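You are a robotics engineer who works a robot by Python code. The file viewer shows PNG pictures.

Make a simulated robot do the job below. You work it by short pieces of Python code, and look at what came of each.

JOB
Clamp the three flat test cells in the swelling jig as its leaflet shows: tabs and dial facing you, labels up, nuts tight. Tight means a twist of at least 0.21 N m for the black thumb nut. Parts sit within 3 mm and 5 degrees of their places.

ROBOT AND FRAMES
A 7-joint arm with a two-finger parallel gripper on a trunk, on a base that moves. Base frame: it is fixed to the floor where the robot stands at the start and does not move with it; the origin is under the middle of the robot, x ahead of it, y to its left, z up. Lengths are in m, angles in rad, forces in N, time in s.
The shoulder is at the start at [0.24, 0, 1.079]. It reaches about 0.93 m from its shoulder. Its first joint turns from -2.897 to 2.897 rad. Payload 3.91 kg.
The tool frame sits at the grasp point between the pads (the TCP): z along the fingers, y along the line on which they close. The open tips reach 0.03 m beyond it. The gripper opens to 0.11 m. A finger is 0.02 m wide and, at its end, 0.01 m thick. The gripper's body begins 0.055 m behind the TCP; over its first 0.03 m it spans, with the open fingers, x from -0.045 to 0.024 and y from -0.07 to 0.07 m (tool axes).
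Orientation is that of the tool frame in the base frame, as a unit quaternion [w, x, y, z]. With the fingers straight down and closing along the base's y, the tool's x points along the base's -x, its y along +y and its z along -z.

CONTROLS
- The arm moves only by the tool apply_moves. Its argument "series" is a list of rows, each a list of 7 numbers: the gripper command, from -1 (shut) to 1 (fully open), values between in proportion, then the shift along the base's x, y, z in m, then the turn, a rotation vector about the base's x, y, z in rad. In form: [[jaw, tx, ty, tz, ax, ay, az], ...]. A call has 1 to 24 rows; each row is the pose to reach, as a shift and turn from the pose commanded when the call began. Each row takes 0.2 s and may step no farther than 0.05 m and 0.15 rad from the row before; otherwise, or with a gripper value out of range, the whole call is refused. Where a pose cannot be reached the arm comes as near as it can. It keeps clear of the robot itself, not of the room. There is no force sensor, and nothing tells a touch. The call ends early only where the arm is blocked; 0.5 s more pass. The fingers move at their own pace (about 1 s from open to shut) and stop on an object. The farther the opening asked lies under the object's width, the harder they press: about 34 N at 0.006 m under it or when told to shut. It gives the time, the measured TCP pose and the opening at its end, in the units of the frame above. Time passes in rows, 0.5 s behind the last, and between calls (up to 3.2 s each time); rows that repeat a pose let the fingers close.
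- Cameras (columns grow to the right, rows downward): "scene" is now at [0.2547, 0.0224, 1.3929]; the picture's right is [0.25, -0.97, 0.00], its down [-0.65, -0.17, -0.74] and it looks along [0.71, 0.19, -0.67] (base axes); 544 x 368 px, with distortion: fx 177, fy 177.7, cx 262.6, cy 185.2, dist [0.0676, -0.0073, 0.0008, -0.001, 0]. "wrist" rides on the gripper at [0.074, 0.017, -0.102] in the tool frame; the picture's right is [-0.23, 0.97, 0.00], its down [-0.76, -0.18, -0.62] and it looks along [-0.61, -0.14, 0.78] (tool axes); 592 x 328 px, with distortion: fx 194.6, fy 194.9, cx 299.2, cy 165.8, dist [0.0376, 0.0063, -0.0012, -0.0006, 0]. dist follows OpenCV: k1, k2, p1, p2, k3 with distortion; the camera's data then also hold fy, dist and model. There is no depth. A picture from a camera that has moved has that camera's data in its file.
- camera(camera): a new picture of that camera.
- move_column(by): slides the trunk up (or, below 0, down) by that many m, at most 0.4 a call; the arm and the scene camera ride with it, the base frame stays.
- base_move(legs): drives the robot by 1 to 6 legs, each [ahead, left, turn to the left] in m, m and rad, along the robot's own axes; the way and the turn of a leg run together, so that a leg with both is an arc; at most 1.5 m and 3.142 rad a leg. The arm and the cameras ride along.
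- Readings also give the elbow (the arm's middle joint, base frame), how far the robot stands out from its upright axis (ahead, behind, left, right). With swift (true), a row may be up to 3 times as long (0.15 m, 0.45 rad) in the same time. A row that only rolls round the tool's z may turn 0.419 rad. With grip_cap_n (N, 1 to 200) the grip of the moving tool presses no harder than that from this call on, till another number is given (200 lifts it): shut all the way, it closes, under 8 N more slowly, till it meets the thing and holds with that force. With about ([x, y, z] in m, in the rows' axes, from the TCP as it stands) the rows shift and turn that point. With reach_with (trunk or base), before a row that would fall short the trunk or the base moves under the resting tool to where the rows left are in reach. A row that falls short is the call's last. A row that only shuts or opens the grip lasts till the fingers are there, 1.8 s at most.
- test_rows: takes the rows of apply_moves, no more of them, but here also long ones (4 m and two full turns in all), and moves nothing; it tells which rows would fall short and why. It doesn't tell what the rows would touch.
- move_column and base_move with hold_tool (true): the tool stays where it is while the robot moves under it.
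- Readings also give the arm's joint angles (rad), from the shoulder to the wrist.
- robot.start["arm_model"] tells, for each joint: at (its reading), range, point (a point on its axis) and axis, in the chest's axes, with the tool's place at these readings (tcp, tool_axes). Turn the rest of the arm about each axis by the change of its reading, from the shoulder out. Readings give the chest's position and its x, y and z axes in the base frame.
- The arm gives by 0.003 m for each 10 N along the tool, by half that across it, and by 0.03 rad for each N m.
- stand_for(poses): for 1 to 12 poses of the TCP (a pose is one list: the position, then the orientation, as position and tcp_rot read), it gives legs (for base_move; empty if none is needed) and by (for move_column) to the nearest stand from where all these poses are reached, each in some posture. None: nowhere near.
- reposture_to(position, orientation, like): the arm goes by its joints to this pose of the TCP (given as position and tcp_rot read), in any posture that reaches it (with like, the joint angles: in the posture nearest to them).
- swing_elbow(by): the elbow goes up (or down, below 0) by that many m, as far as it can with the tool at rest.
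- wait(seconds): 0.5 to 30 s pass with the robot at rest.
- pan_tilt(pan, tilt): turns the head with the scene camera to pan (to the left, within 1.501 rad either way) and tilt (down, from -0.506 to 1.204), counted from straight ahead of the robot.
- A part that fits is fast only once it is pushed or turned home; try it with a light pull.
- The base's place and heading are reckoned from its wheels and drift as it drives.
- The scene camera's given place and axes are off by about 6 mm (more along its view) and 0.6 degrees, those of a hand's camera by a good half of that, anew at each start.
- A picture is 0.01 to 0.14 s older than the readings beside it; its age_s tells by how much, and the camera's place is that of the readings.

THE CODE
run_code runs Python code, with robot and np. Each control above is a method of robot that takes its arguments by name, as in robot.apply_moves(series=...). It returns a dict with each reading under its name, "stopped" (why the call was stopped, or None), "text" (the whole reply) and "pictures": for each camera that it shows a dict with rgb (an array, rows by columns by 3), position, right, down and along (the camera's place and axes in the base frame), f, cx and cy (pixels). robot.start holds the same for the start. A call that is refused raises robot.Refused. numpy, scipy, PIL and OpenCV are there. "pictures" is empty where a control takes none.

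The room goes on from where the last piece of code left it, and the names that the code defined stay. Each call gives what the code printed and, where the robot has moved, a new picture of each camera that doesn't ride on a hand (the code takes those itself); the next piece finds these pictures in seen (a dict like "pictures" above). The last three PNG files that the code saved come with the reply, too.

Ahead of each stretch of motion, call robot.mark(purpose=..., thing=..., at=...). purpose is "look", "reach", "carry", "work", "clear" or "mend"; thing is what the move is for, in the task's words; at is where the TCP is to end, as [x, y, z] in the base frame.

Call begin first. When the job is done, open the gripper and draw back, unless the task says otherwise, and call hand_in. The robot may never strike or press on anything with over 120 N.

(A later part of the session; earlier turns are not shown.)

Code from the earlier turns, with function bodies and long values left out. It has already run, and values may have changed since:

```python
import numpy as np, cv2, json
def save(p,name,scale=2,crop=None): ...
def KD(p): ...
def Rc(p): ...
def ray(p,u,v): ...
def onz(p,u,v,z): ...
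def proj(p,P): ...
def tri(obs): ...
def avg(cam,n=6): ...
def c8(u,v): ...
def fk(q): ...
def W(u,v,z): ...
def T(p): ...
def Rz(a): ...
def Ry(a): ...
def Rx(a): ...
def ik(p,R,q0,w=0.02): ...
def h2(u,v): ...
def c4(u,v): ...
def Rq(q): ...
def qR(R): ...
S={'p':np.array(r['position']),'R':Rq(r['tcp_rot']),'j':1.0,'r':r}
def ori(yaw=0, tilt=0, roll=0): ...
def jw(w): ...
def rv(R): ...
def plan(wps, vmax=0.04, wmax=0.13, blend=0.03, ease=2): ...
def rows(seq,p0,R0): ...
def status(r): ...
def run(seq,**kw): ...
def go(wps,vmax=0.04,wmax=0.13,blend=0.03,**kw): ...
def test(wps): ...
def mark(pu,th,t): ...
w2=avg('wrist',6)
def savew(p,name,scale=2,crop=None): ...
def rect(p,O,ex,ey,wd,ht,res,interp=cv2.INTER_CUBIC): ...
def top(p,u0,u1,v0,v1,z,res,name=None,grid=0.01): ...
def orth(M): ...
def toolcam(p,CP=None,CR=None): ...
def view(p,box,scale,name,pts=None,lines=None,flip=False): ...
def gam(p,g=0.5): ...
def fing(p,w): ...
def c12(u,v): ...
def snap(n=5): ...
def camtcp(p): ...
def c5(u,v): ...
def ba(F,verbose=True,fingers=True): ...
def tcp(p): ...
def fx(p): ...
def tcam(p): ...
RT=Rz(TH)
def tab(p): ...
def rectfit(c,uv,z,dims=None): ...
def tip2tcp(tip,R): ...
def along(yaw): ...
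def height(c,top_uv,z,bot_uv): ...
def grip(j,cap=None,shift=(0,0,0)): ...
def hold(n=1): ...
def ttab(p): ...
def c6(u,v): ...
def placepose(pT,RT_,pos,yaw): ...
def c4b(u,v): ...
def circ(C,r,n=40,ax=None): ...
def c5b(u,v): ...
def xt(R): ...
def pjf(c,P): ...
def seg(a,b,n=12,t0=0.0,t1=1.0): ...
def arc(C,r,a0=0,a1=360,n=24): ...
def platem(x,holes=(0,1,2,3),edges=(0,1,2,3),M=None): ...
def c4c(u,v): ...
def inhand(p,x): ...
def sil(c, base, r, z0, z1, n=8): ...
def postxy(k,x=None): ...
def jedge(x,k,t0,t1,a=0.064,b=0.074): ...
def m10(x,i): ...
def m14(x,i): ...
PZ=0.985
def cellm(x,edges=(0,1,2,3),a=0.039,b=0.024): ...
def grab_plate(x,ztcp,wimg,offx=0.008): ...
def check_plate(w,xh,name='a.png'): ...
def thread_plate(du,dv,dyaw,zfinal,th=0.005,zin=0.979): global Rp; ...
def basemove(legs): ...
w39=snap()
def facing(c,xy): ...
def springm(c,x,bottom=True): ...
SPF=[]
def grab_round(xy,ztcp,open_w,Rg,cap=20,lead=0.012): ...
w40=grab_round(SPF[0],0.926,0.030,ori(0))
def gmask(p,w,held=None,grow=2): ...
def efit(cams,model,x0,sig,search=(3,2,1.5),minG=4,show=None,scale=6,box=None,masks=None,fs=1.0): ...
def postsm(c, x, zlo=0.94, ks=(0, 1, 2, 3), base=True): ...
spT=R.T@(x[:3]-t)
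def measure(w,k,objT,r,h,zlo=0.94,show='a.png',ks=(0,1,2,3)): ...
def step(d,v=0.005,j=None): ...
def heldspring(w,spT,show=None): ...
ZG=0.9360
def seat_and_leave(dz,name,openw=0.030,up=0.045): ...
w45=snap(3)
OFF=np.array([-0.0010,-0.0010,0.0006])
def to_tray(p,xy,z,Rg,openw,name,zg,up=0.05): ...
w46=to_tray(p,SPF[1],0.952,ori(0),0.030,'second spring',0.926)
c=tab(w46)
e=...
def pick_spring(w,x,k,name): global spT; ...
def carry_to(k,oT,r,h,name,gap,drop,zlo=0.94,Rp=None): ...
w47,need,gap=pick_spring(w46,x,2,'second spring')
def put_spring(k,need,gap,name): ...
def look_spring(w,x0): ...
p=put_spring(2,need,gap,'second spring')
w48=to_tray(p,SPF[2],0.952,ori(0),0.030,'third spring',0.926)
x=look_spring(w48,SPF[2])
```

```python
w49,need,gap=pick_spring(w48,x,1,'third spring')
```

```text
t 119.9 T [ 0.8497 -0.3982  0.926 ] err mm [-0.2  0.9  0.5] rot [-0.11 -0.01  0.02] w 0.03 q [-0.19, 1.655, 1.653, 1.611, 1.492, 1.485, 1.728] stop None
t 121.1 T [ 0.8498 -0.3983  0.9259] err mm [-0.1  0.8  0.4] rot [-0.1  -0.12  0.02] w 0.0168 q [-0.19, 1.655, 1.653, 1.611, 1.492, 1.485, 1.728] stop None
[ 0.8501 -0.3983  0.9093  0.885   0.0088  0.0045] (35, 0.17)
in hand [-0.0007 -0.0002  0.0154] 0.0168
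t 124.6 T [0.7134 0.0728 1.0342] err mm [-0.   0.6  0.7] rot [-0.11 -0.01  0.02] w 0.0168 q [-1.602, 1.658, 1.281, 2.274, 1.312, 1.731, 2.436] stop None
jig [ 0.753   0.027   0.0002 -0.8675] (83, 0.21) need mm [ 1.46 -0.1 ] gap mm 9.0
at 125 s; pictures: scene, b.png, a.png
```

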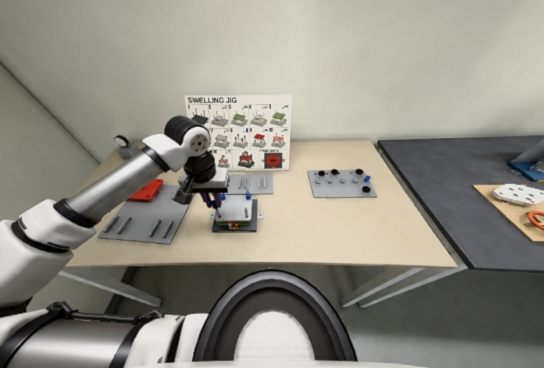

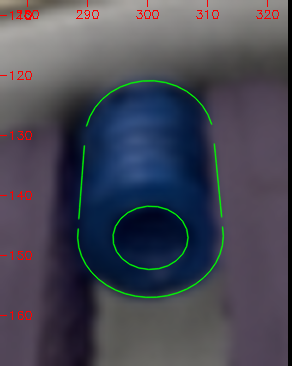

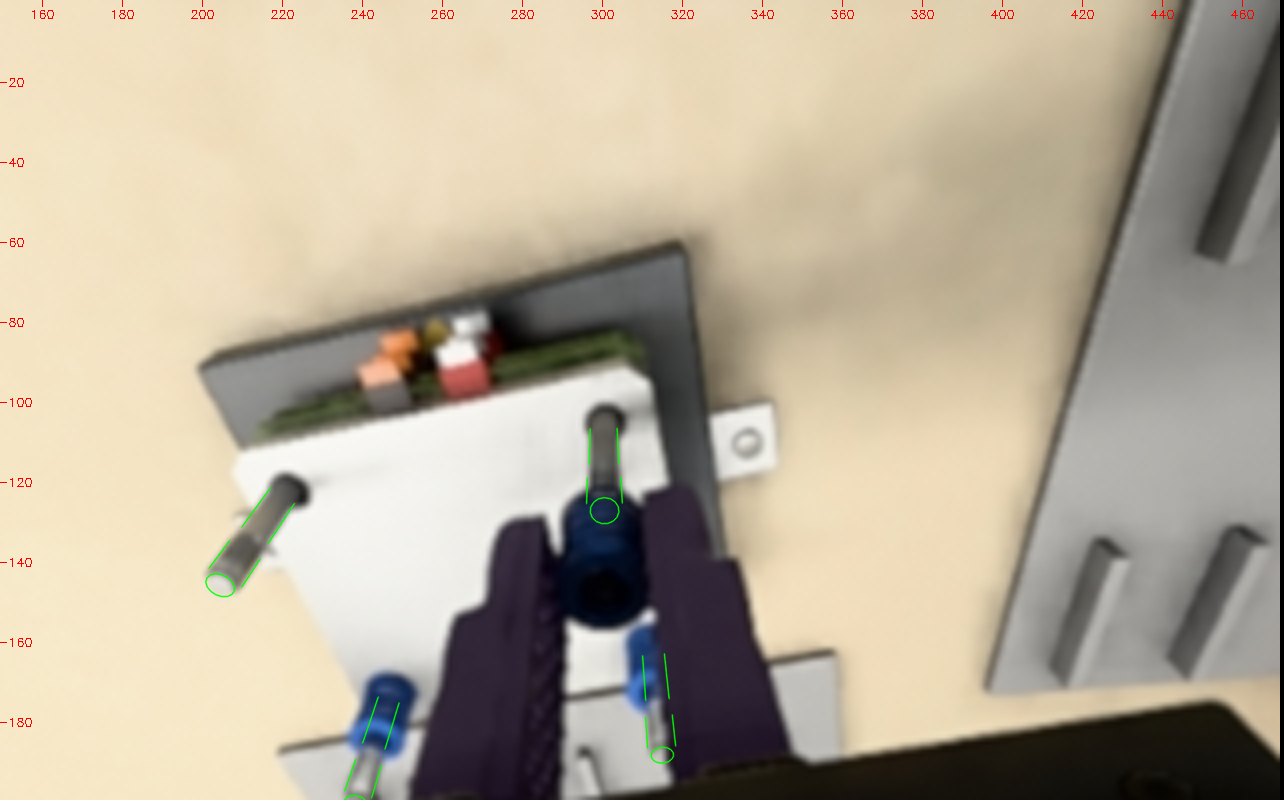

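```python
p=put_spring(1,need,gap,'third spring')
OFF=np.array([-0.0003,-0.0007,0.0])
w50=to_tray(p,SPF[3]+[0,0.002,0,0,0,0],0.952,ori(0),0.030,'fourth spring',0.926);x=look_spring(w50,SPF[3]+[0,0.002,0,0,0.0004,0.0003])
```

```text
t 125.9 T [0.7149 0.0719 1.0169] err mm [ 0.2 -0.2  0.4] rot [0.   0.   0.02] w 0.0168 q [-1.6, 1.639, 1.323, 2.283, 1.354, 1.712, 2.435] stop None
held shift mm [ 0.3  0.  -0.6] (25, 0.09)
jig [ 0.7514  0.0267 -0.0005 -0.7554] (62, 0.21) need mm [-0.95  0.27] gap mm -7.9
t 127.1 T [0.7147 0.0728 0.9759] err mm [ 0.1  0.7 -0.1] rot [-0.1  -0.12  0.02] w 0.0168 q [-1.611, 1.59, 1.422, 2.313, 1.457, 1.665, 2.433] stop None
t 128.2 T [0.7147 0.0727 0.976 ] err mm [ 0.   0.6 -0. ] rot [-0.1  -0.12  0.02] w 0.0301 q [-1.611, 1.59, 1.422, 2.313, 1.457, 1.665, 2.433] stop None
t 132.2 T [ 0.9103 -0.4934  0.9511] err mm [-0.1  1.8 -0.9] rot [0.   0.   0.02] w 0.0301 q [0.15, 1.667, 1.658, 1.059, 1.443, 1.543, 1.939] stop None
[ 0.9093 -0.4932  0.9096  0.885   0.0086  0.0047] (75, 0.11)
[-0.0012  0.0001 -0.0418]
at 132 s; pictures: scene, b.png, a.png
```

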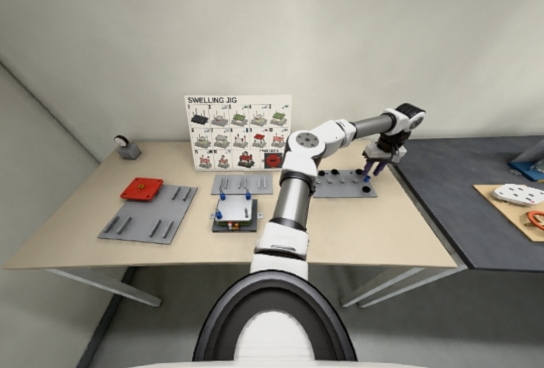

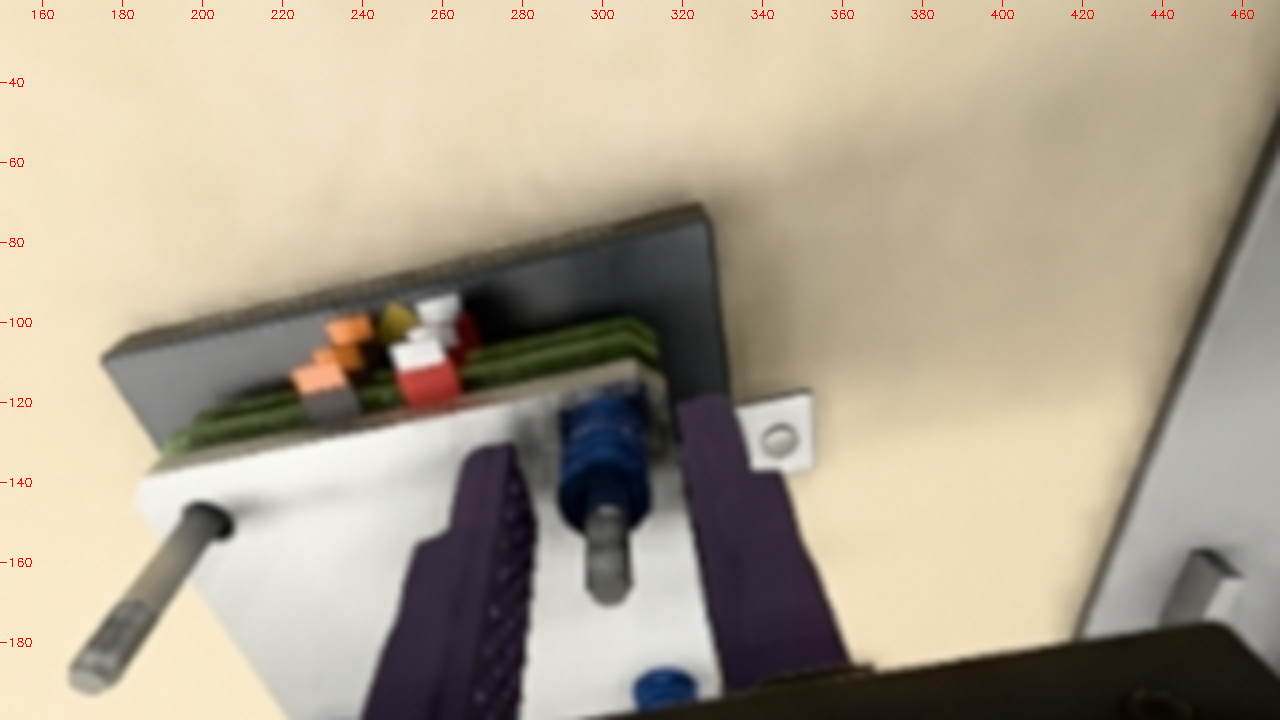

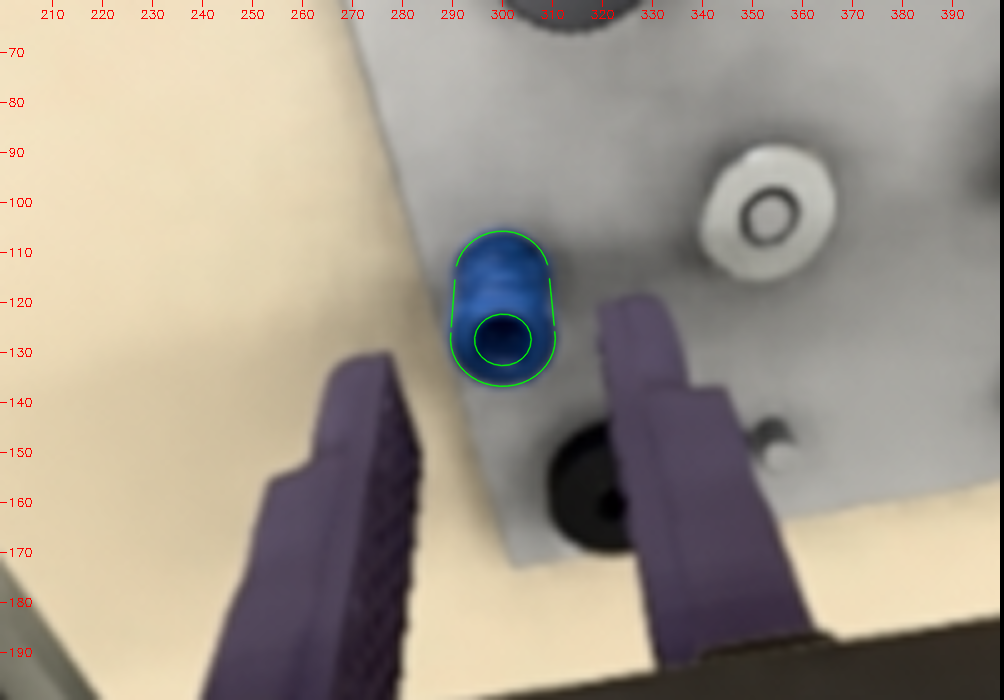

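```python
w51,need,gap=pick_spring(w50,x,0,'fourth spring')
```

```text
t 133.3 T [ 0.91   -0.4946  0.9271] err mm [0.7 0.5 0.7] rot [-0.1  -0.12  0.02] w 0.0301 q [0.148, 1.635, 1.676, 1.068, 1.464, 1.508, 1.932] stop None
t 134.3 T [ 0.9101 -0.4946  0.927 ] err mm [0.8 0.5 0.6] rot [-0.1  -0.12  0.02] w 0.0172 q [0.148, 1.635, 1.676, 1.068, 1.464, 1.508, 1.932] stop None
[ 0.9099 -0.4943  0.9094  0.885   0.0088  0.0046] (43, 0.1)
in hand [ 0.0002 -0.0002  0.0174] 0.0172
t 137.8 T [ 0.7134 -0.0165  1.0347] err mm [-0.4  1.  -0.2] rot [-0.1  -0.12  0.02] w 0.0172 q [-1.41, 1.696, 1.271, 2.363, 1.267, 1.686, 2.152] stop None
jig [ 0.752   0.0263  0.0005 -0.8588] (81, 0.29) need mm [-0.03 -1.04] gap mm 7.5
at 138 s; pictures: scene, b.png, a.png
```

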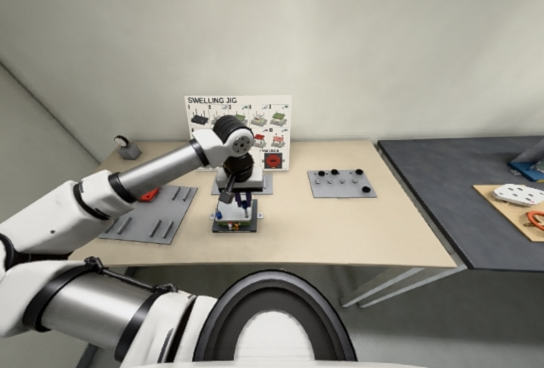

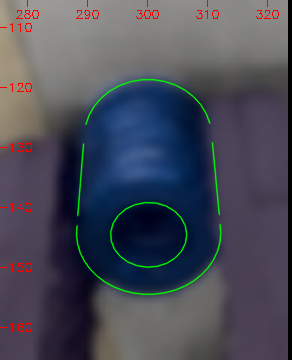

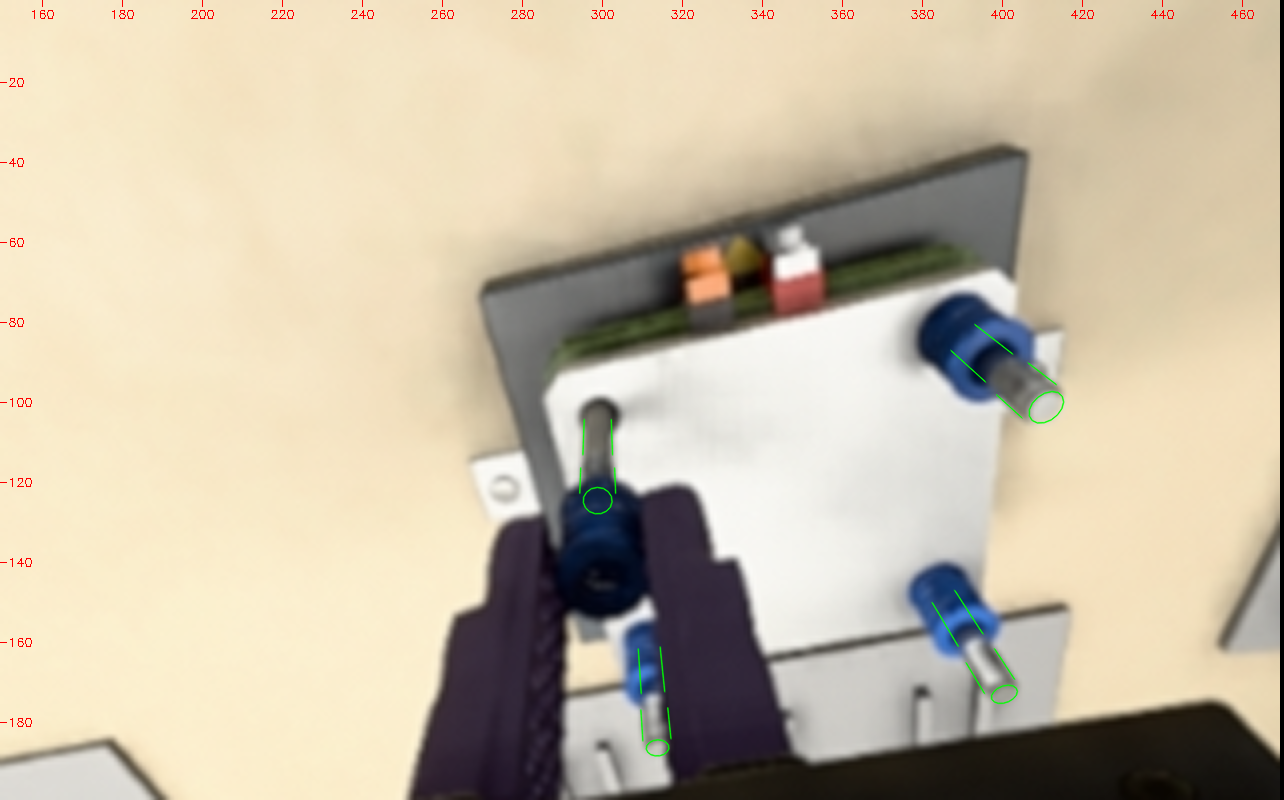

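```python
p=put_spring(0,need,gap,'fourth spring')
Rg=ori(82.7);g=np.array([0.8675,0.398,0.975])+0.006*xt(Rg)
test([(p+[0,0,0.055],ori(0),0),((0.82,0.28,1.03),ori(65),1),(g,Rg,1),(g-[0,0,0.045],Rg,1)])
mark('reach','red top plate',g-[0,0,0.04])
go([(p+[0,0,0.06],ori(0),S['j']),((0.83,0.30,1.035),ori(68),1),(g+OFF,Rg,1)],vmax=[0.025,0.04,0.04],blend=0.025,wmax=0.14)
w52=snap()
x,e=efit([tab(w52)],lambda x,i:platem(x),[0.8675,0.398,0.9115,-7.3,0.0053,0.051,0.058],[.01,.01,.003,5,.0003,.0003,.0003],search=(6,4,2,1.5),show='a.png',scale=6);print(x,e)
savew(w52,'w.png',2)
```

```text
t 139.2 T [ 0.7142 -0.0174  1.0194] err mm [ 0.5  0.9 -0. ] rot [-0.1  -0.12  0.02] w 0.0172 q [-1.408, 1.679, 1.312, 2.377, 1.309, 1.667, 2.147] stop None
held shift mm [ 0.6 -0.1 -1.1] (26, 0.1)
jig [ 0.7526  0.0266 -0.     -0.8283] (50, 0.19) need mm [-0.64  0.3 ] gap mm -7.9
t 140.5 T [ 0.7152 -0.0188  0.9794] err mm [ 1.5 -0.4  0.5] rot [-0.1  -0.12  0.02] w 0.0172 q [-1.408, 1.635, 1.421, 2.403, 1.419, 1.621, 2.14] stop None
t 141.3 T [ 0.7152 -0.0188  0.9794] err mm [ 1.5 -0.4  0.5] rot [-0.1  -0.12  0.02] w 0.0301 q [-1.408, 1.634, 1.421, 2.403, 1.419, 1.621, 2.14] stop None
every row is in reach
t 144.8 T [0.8663 0.3919 0.9743] err mm [-0.2  0.6 -0.7] rot [ 0.16  0.17 -0.26] w 0.1097 q [-1.288, 1.641, 1.548, 0.991, 1.527, 1.628, 1.995] stop None
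[ 0.8672  0.3982  0.9106 -7.3623  0.0051  0.0509  0.0584] (176, 0.19)
at 145 s; pictures: scene, b.png, a.png, w.png
```

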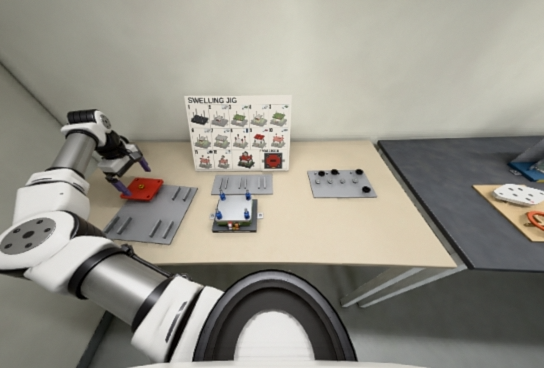

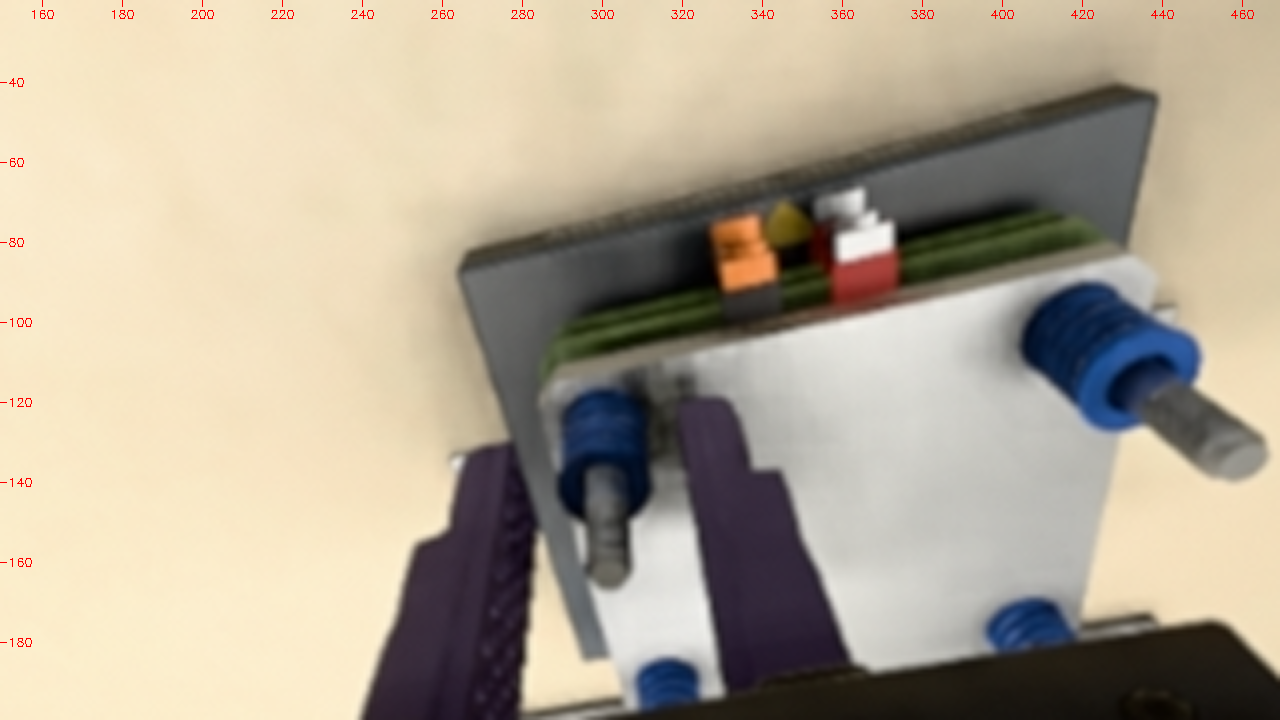

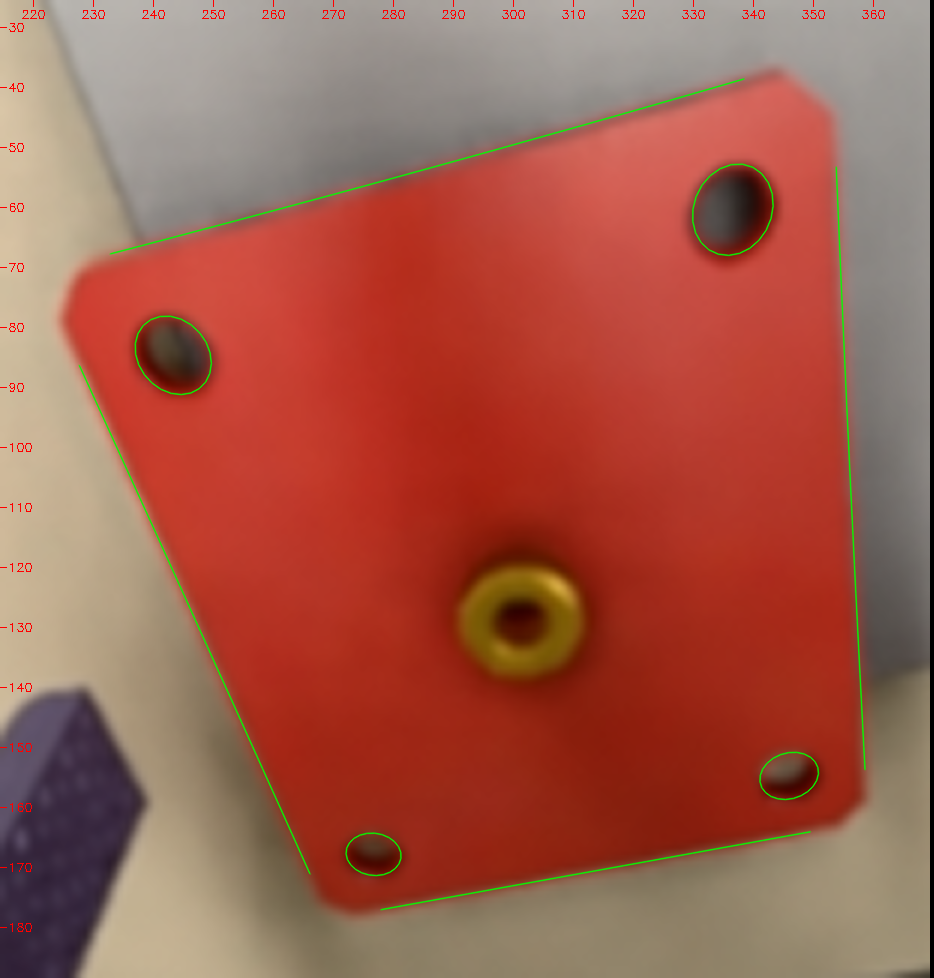

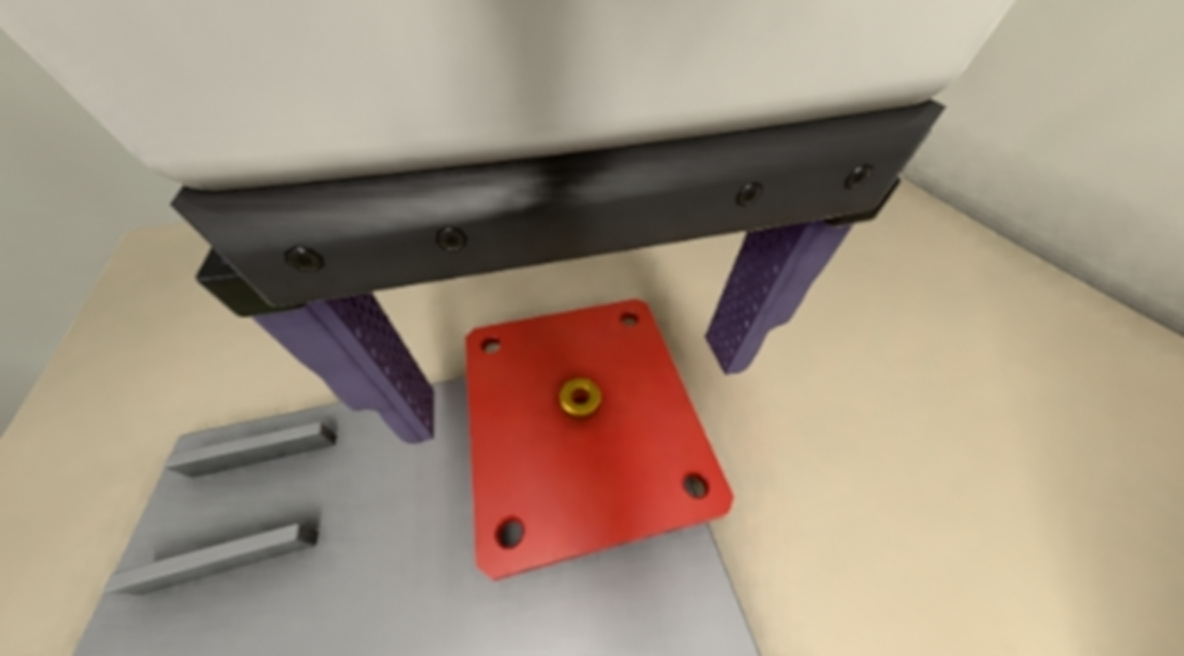

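```python
def grab_plate(x,ztcp,wimg,offx=0.008):
    Rg=ori(90+x[3]);g=np.array([x[0],x[1],ztcp])+offx*xt(Rg)
    off=0.6*(T(S['p'])-ttab(wimg)[0])+0.4*OFF;print('off',off)
    go([(g+off+[0,0,0.015],Rg,1),(g+off,Rg,1)],vmax=[0.02,0.01])
    w=snap(3);d=ttab(w)[0]-g;print('at grasp',d)
    assert np.abs(d).max()<0.0028
    grip(-1,34,(-d[0],0,0))
    w=snap(4)
    x2,e=efit([tab(w)],lambda x,i:platem(x,edges=(3,)),x,[.01,.01,.01,5,.001,.0003,.0003],show='b.png',scale=4);print(x2,e)
    return w,x2,Rg
w53,x53,Rg=grab_plate(x,0.9325,w52,0.006)
plT,plR=inhand(w53,x53);print(plT,np.degrees(rv(plR@(RT.T@ori(90)))))
JC=np.array([0.7525,0.0270]);JY=-0.78
pp,Rp=placepose(plT,plR,[JC[0],JC[1],PZ+0.008+0.008],JY);print(pp)
g=T(S['p'])
mark('carry','red top plate',pp-[0,0,0.032])
go([(g+[0,0,0.05],Rg,-1),((0.83,0.28,1.04),Rp,-1),(pp+[0.004,0.012,0.008],Rp,-1),(pp+OFF,Rp,-1)],vmax=[0.03,0.04,0.04,0.015])
w54=snap();xj,x0=check_plate(w54,x53)
```

```text
off [ 0.0003 -0.0002  0.0005]
t 145.8 T [0.8685 0.393  0.9329] err mm [ 1.7  0.9 -0.1] rot [ 0.24  0.09 -0.19] w 0.1097 q [-1.285, 1.587, 1.58, 0.986, 1.555, 1.573, 2.0] stop None
at grasp [0.0015 0.0008 0.0002]
t 146.7 T [0.8669 0.3931 0.934 ] err mm [1.5 1.  1. ] rot [ 0.24  0.09 -0.19] w 0.1019 q [-1.292, 1.587, 1.58, 0.998, 1.555, 1.571, 1.997] stop None
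[ 0.8673  0.3981  0.9107 -7.4383  0.0049  0.0509  0.0586] (110, 0.2)
[-0.0051  0.      0.023 ] [ 0.076   0.2701 -0.1614]
[0.7525 0.0218 1.0239]
t 149.8 T [0.7516 0.0225 1.0235] err mm [-0.6  1.3 -0.4] rot [-0.03  0.14  0.11] w 0.1019 q [-1.433, 1.784, 1.388, 2.227, 1.292, 1.59, 0.77] stop None
jig [ 0.7514  0.027   0.8992 -0.5971] (35, 0.1) plate [ 0.7517  0.0283  0.9999 -0.6225  0.0049  0.0509  0.0586] need [-0.0003 -0.0013] 0.02530655608969845
at 150 s; pictures: scene, b.png, a.png
```

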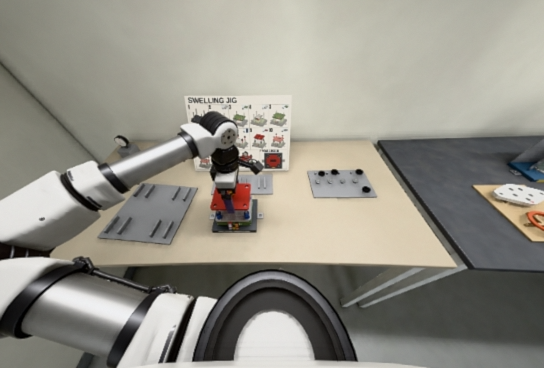

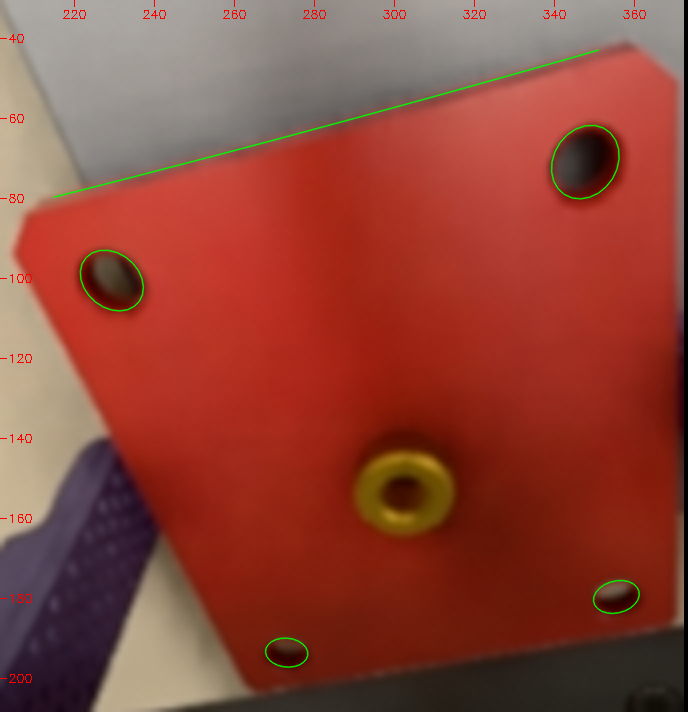

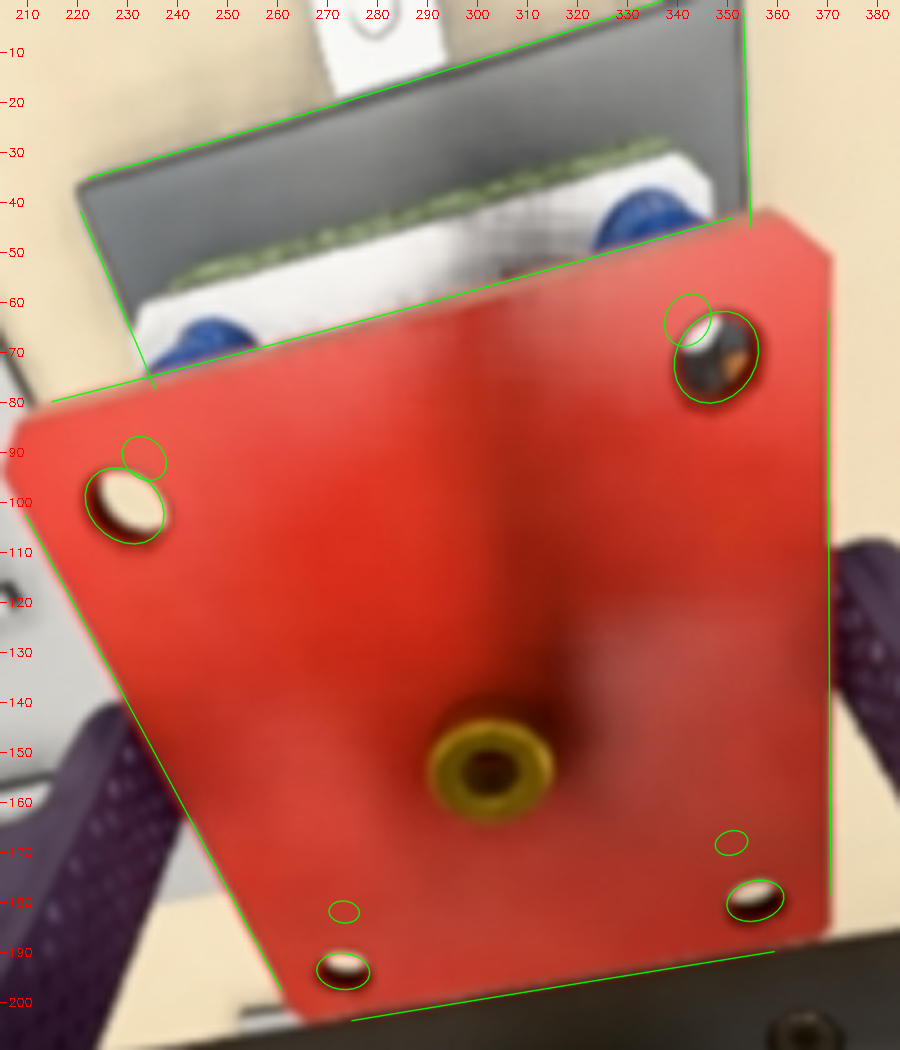

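```python
p0=T(S['p']);n=np.array([-0.0001,-0.0011,0])
go([(p0+n+[0,0,-0.003],Rp,-1),(p0+n+[0,0,0.981-x0[2]],Rp,-1)],vmax=0.006,blend=0)
w=snap(3);t,R=ttab(w);zt=(t+R@plT)[2];print(t+R@plT)
view(w,(205,0,385,210),4,'a.png',lines=[pjf(tab(w),l) for l in platem(np.r_[t+R@plT,JY,x0[4:]])])
assert zt<0.9835
step([0,0,0.9690-0.981],0.005)
w55=snap(3);t,R=ttab(w55);print(t+R@plT)
view(w55,(190,0,400,210),5,'b.png',lines=[pjf(tab(w55),l) for l in platem(np.r_[t+R@plT,JY,x0[4:]])]);
```

```text
t 151.1 T [0.753  0.0219 1.0039] err mm [ 1.   1.9 -1.1] rot [-0.03  0.14  0.11] w 0.1019 q [-1.429, 1.765, 1.429, 2.243, 1.333, 1.566, 0.759] stop None
[0.7524 0.0267 0.9812]
t 152.2 T [0.7533 0.0218 0.9925] err mm [ 1.2  1.8 -0.5] rot [-0.03  0.14  0.11] w 0.1019 q [-1.428, 1.752, 1.459, 2.25, 1.361, 1.55, 0.756] stop None
[0.7525 0.0269 0.969 ]
at 152 s; pictures: scene, a.png, b.png
```

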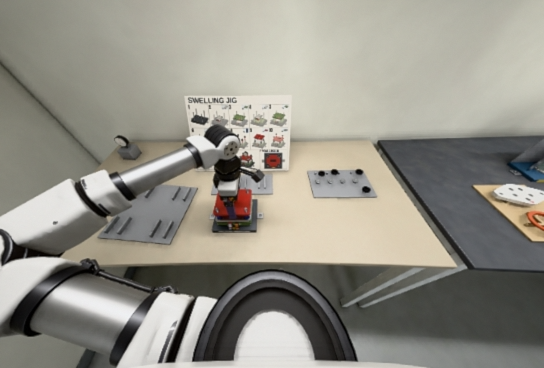

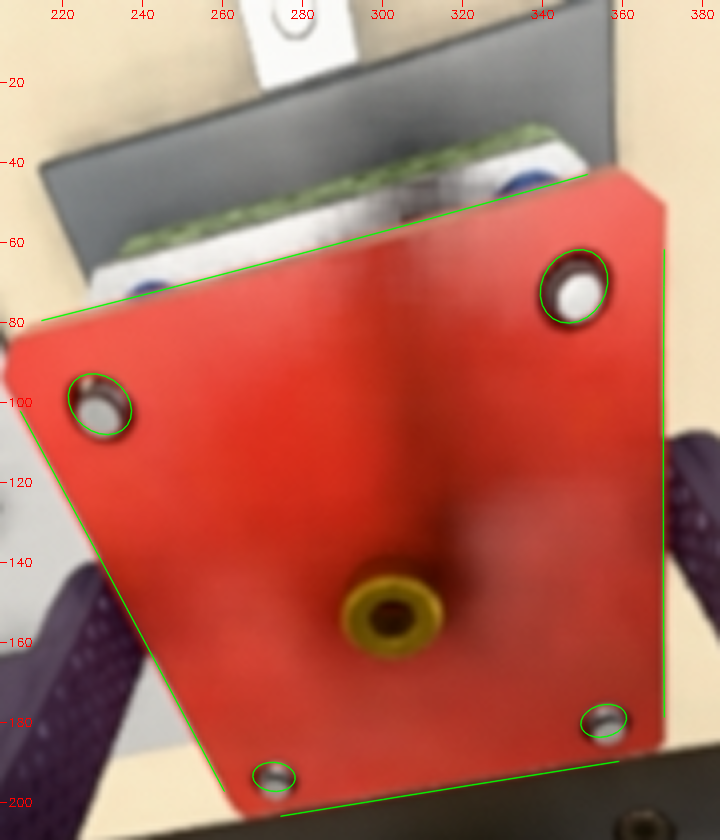

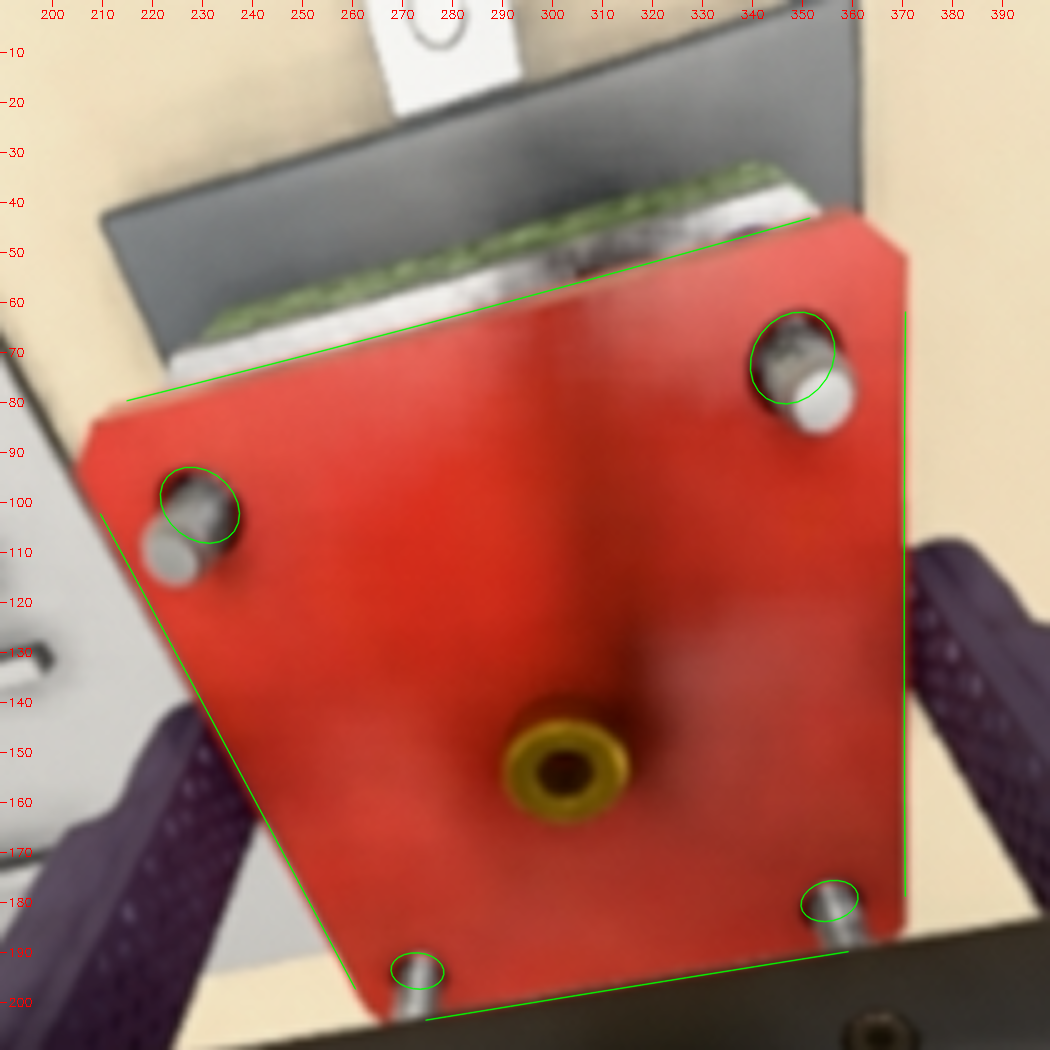

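```python
p=T(S['p'])
mark('clear','red top plate',p+[0,0,0.045])
grip(1,shift=(0,0,-0.0005))
go([(p+[0,0,0.045],Rp,1)],vmax=0.03)
w56=snap(4);c=tab(w56)
x,e=efit([c],lambda x,i:platem(x,holes=(),edges=(0,1,2,3)),[JC[0],JC[1],0.969,JY,.0048,.051,.058],[.003,.003,.003,2,.0001,.0001,.0001],masks=[gmask(w56,0.11)]);print('red',x,e)
print(efit([c],lambda x,i:postsm(c,x,0.972),[JC[0],JC[1],0,JY],[.002,.002,.002,.5],masks=[gmask(w56,0.11)]))
ims=[w39,w40,w46,w48,w50];cs=[tab(w) for w in ims];mks=[gmask(w,w['w']) for w in ims]
WA=[]
for k,v in enumerate((-0.298,-0.348,-0.398,-0.448)):
    x,e=efit(cs,lambda x,i:[arc(x[:3],x[3],facing(cs[i],x)+80,facing(cs[i],x)+280),arc((x[0],x[1],x[4]),x[5])],[0.9045,v,0.897,0.0105,0.900,0.003],[.003,.003,.004,.002,.004,.001],masks=mks,search=(3,2,1.5,1),show='a.png' if k==2 else None,scale=7);print(x,e,efit.sd);WA.append(x)
save(w2,'b.png',10,(0,0,120,100))
```

```text
t 152.8 T [0.7534 0.0217 0.9927] err mm [1.3 1.7 0.2] rot [-0.03  0.14  0.11] w 0.1101 q [-1.428, 1.752, 1.459, 2.248, 1.361, 1.55, 0.756] stop None
t 153.8 T [0.7529 0.0203 1.0384] err mm [0.8 0.3 0.4] rot [-0.03  0.14  0.11] w 0.1101 q [-1.431, 1.803, 1.353, 2.217, 1.257, 1.607, 0.768] stop None
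red [ 0.7532  0.0266  0.9674 -0.6602  0.0048  0.0509  0.0581] (79, 0.1)
(array([ 0.7527,  0.0276, -0.0004, -0.6146]), (96, 0.13))
[ 0.9031 -0.2976  0.9     0.0104  0.9005  0.005 ] (153, 0.2) [0.0002 0.0001 0.0003 0.0001 0.0002 0.0001]
[ 0.9034 -0.3475  0.898   0.0104  0.899   0.0031] (64, 0.24) [0.0001 0.0002 0.0004 0.0001 0.0003 0.0001]
[ 0.9038 -0.3972  0.8981  0.0104  0.9     0.0028] (138, 0.23) [0.0001 0.0001 0.0003 0.0001 0.0002 0.0001]
[ 0.9043 -0.4474  0.8964  0.0109  0.9001  0.003 ] (124, 0.24) [0.0001 0.0001 0.0004 0.0001 0.0002 0.0001]
at 154 s; pictures: scene, a.png, b.png
```

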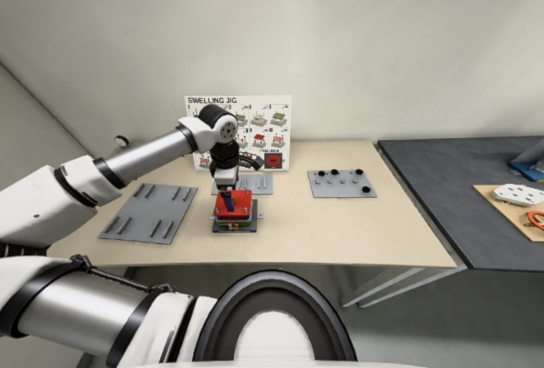

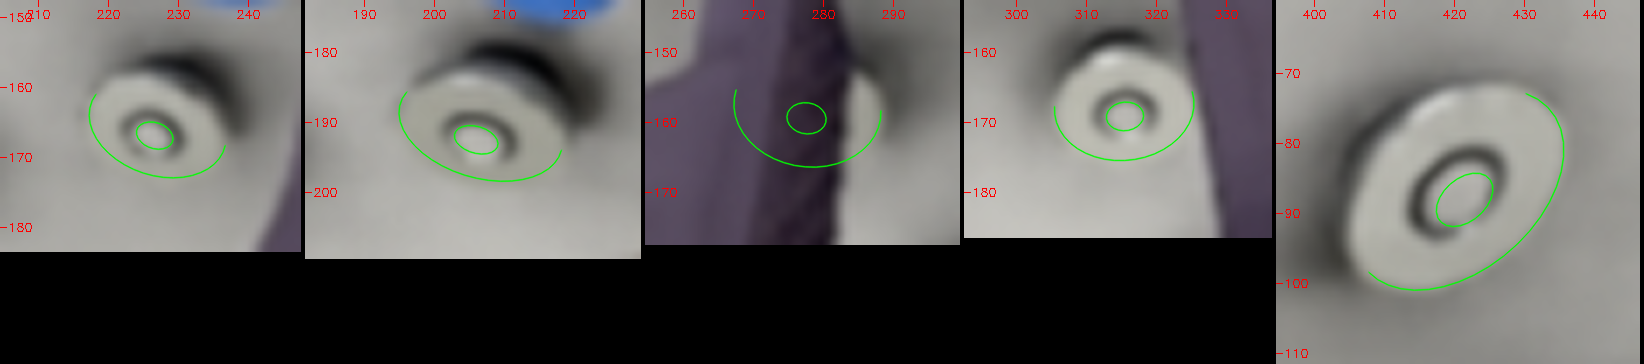

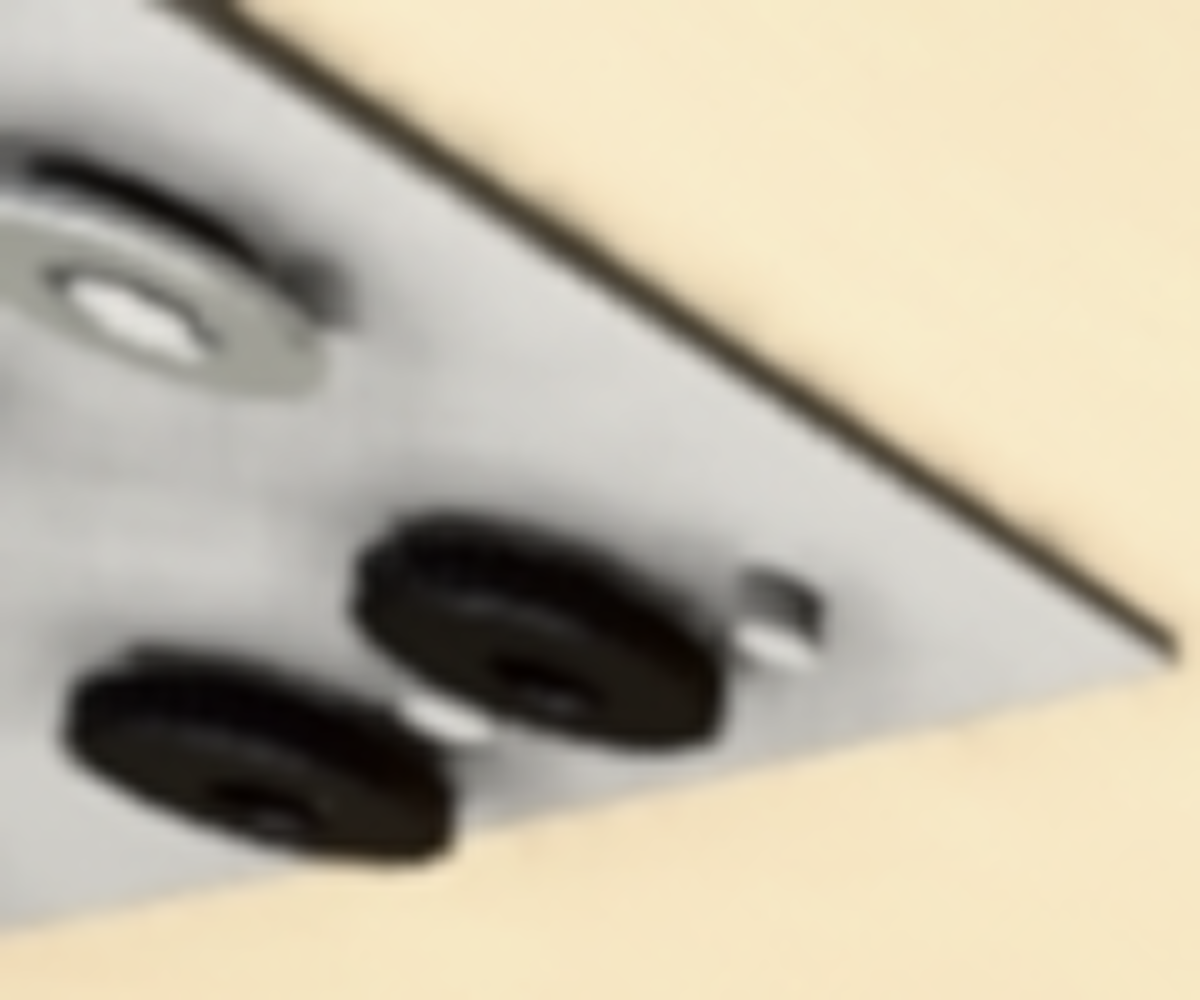

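```python
ZR=0.968
def washerm(c,x,full=True):
    a=facing(c,x);return [arc(x[:3],x[3],a+75,a+285,24),arc(x[:3],x[4],a-110,a+110,16),arc((x[0],x[1],x[2]-x[5]),x[3],a-60,a+60,14)]
def look_washer(w,x0,show='a.png'):
    c=tab(w);x,e=efit([c],lambda x,i:washerm(c,x),[x0[0],x0[1],0.8982,0.0105,0.0048,0.0022],[.003,.003,.0004,.0005,.0005,.001],search=(3,2,1.2),show=show,scale=10,masks=[gmask(w,w['w'],grow=1)],box=(260,100,345,180));print(x,e);print(x[:3]-ttab(w)[0]);return x
mark('reach','first washer',(WA[0][0],WA[0][1],0.9225))
go([((0.87,-0.24,1.01),ori(20),jw(0.045)),(np.array([WA[0][0],WA[0][1],0.943])+OFF,ori(0),jw(0.034))],blend=0.05,wmax=0.14)
w57=snap();x=look_washer(w57,WA[0])
```

```text
t 157.2 T [ 0.9026 -0.2983  0.9411] err mm [-0.3  0.  -1.9] rot [-0.34 -0.03  0.02] w 0.0388 q [-0.408, 1.642, 1.597, 1.625, 1.499, 1.534, 1.927] stop None
[ 0.9043 -0.2978  0.8982  0.0106  0.0046  0.002 ] (54, 0.19)
[ 0.002   0.0008 -0.0435]
at 157 s; pictures: scene, a.png
```

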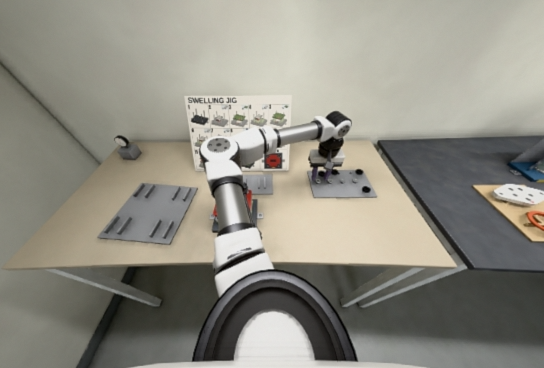

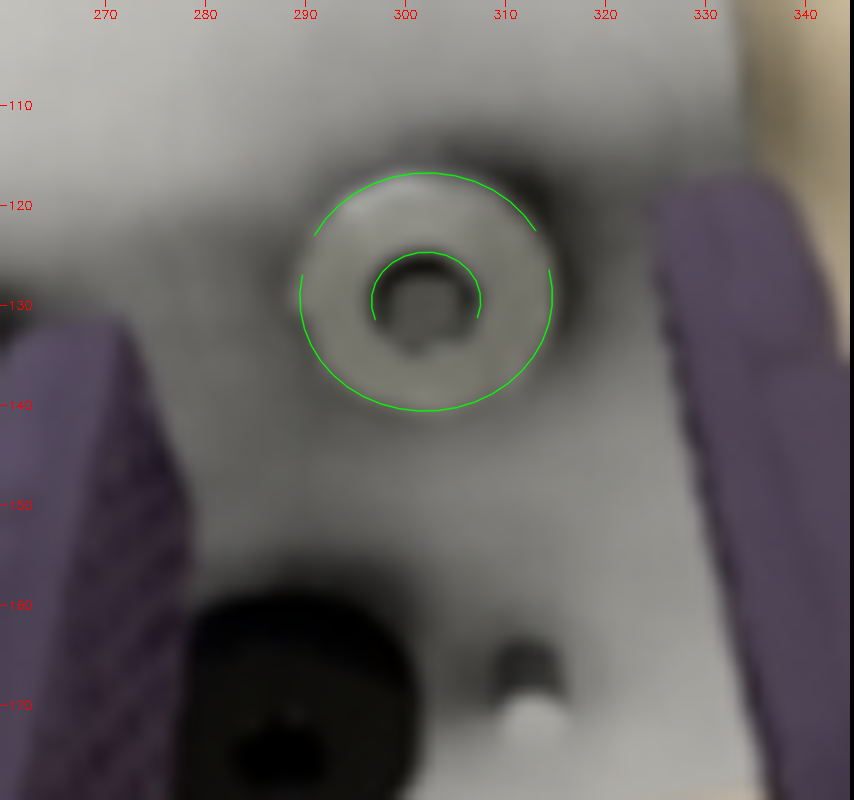

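```python
def pick_washer(w,x,k,name):
    global waT
    d=np.array([x[0],x[1],0.9228])-ttab(w)[0];p=T(S['p'])+d
    go([(p+[0,0,0.010],S['R'],jw(0.032)),(p,S['R'],jw(0.032))],vmax=[0.012,0.007])
    grip(-1,15)
    w=snap(3);c=tab(w);t,R=ttab(w);x=x.copy();x[1]=t[1]
    x,e=efit([c],lambda x,i:washerm(c,x),x,[.003,.001,.0003,.0002,.0003,.0003],search=(3,2,1.2),masks=[gmask(w,w['w'],grow=1)],show='b.png',scale=8,box=(265,105,340,185));print(x,e)
    waT=R.T@(x[:3]-t);print('in hand',waT,w['w']);assert 0.017<w['w']<0.023
    return carry_to(k,waT,0.0106,0.002,name,0.008,0.02,zlo=0.972)
w58,need,gap=pick_washer(w57,x,3,'first washer')
c=tab(w58);t,R=ttab(w58);view(w58,(265,105,340,185),8,'c.png',lines=[pjf(c,l) for l in washerm(c,np.r_[t+R@waT,0.0106,0.0046,0.002])]);
```

```text
t 158.3 T [ 0.9046 -0.2967  0.9243] err mm [-0.2  0.7  0.2] rot [-0.34 -0.03  0.02] w 0.0329 q [-0.407, 1.618, 1.623, 1.618, 1.524, 1.511, 1.932] stop None
t 159.5 T [ 0.9046 -0.2968  0.9242] err mm [-0.2  0.6  0.1] rot [-0.34 -0.03  0.02] w 0.0215 q [-0.407, 1.618, 1.623, 1.618, 1.524, 1.511, 1.932] stop None
[ 0.9046 -0.2979  0.8983  0.0108  0.0047  0.002 ] (34, 0.18)
in hand [-0.0005 -0.0003  0.0257] 0.0215
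t 162.2 T [ 0.7886 -0.0184  1.0198] err mm [-0.5  0.5 -0.9] rot [ 0.13 -0.22  0.14] w 0.0213 q [-1.248, 1.677, 1.36, 2.149, 1.368, 1.686, 2.218] stop None
jig [ 0.7517  0.0268 -0.0003 -0.7231] (42, 0.15) need mm [0.68 0.39] gap mm 7.3
at 162 s; pictures: scene, b.png, a.png, c.png
```

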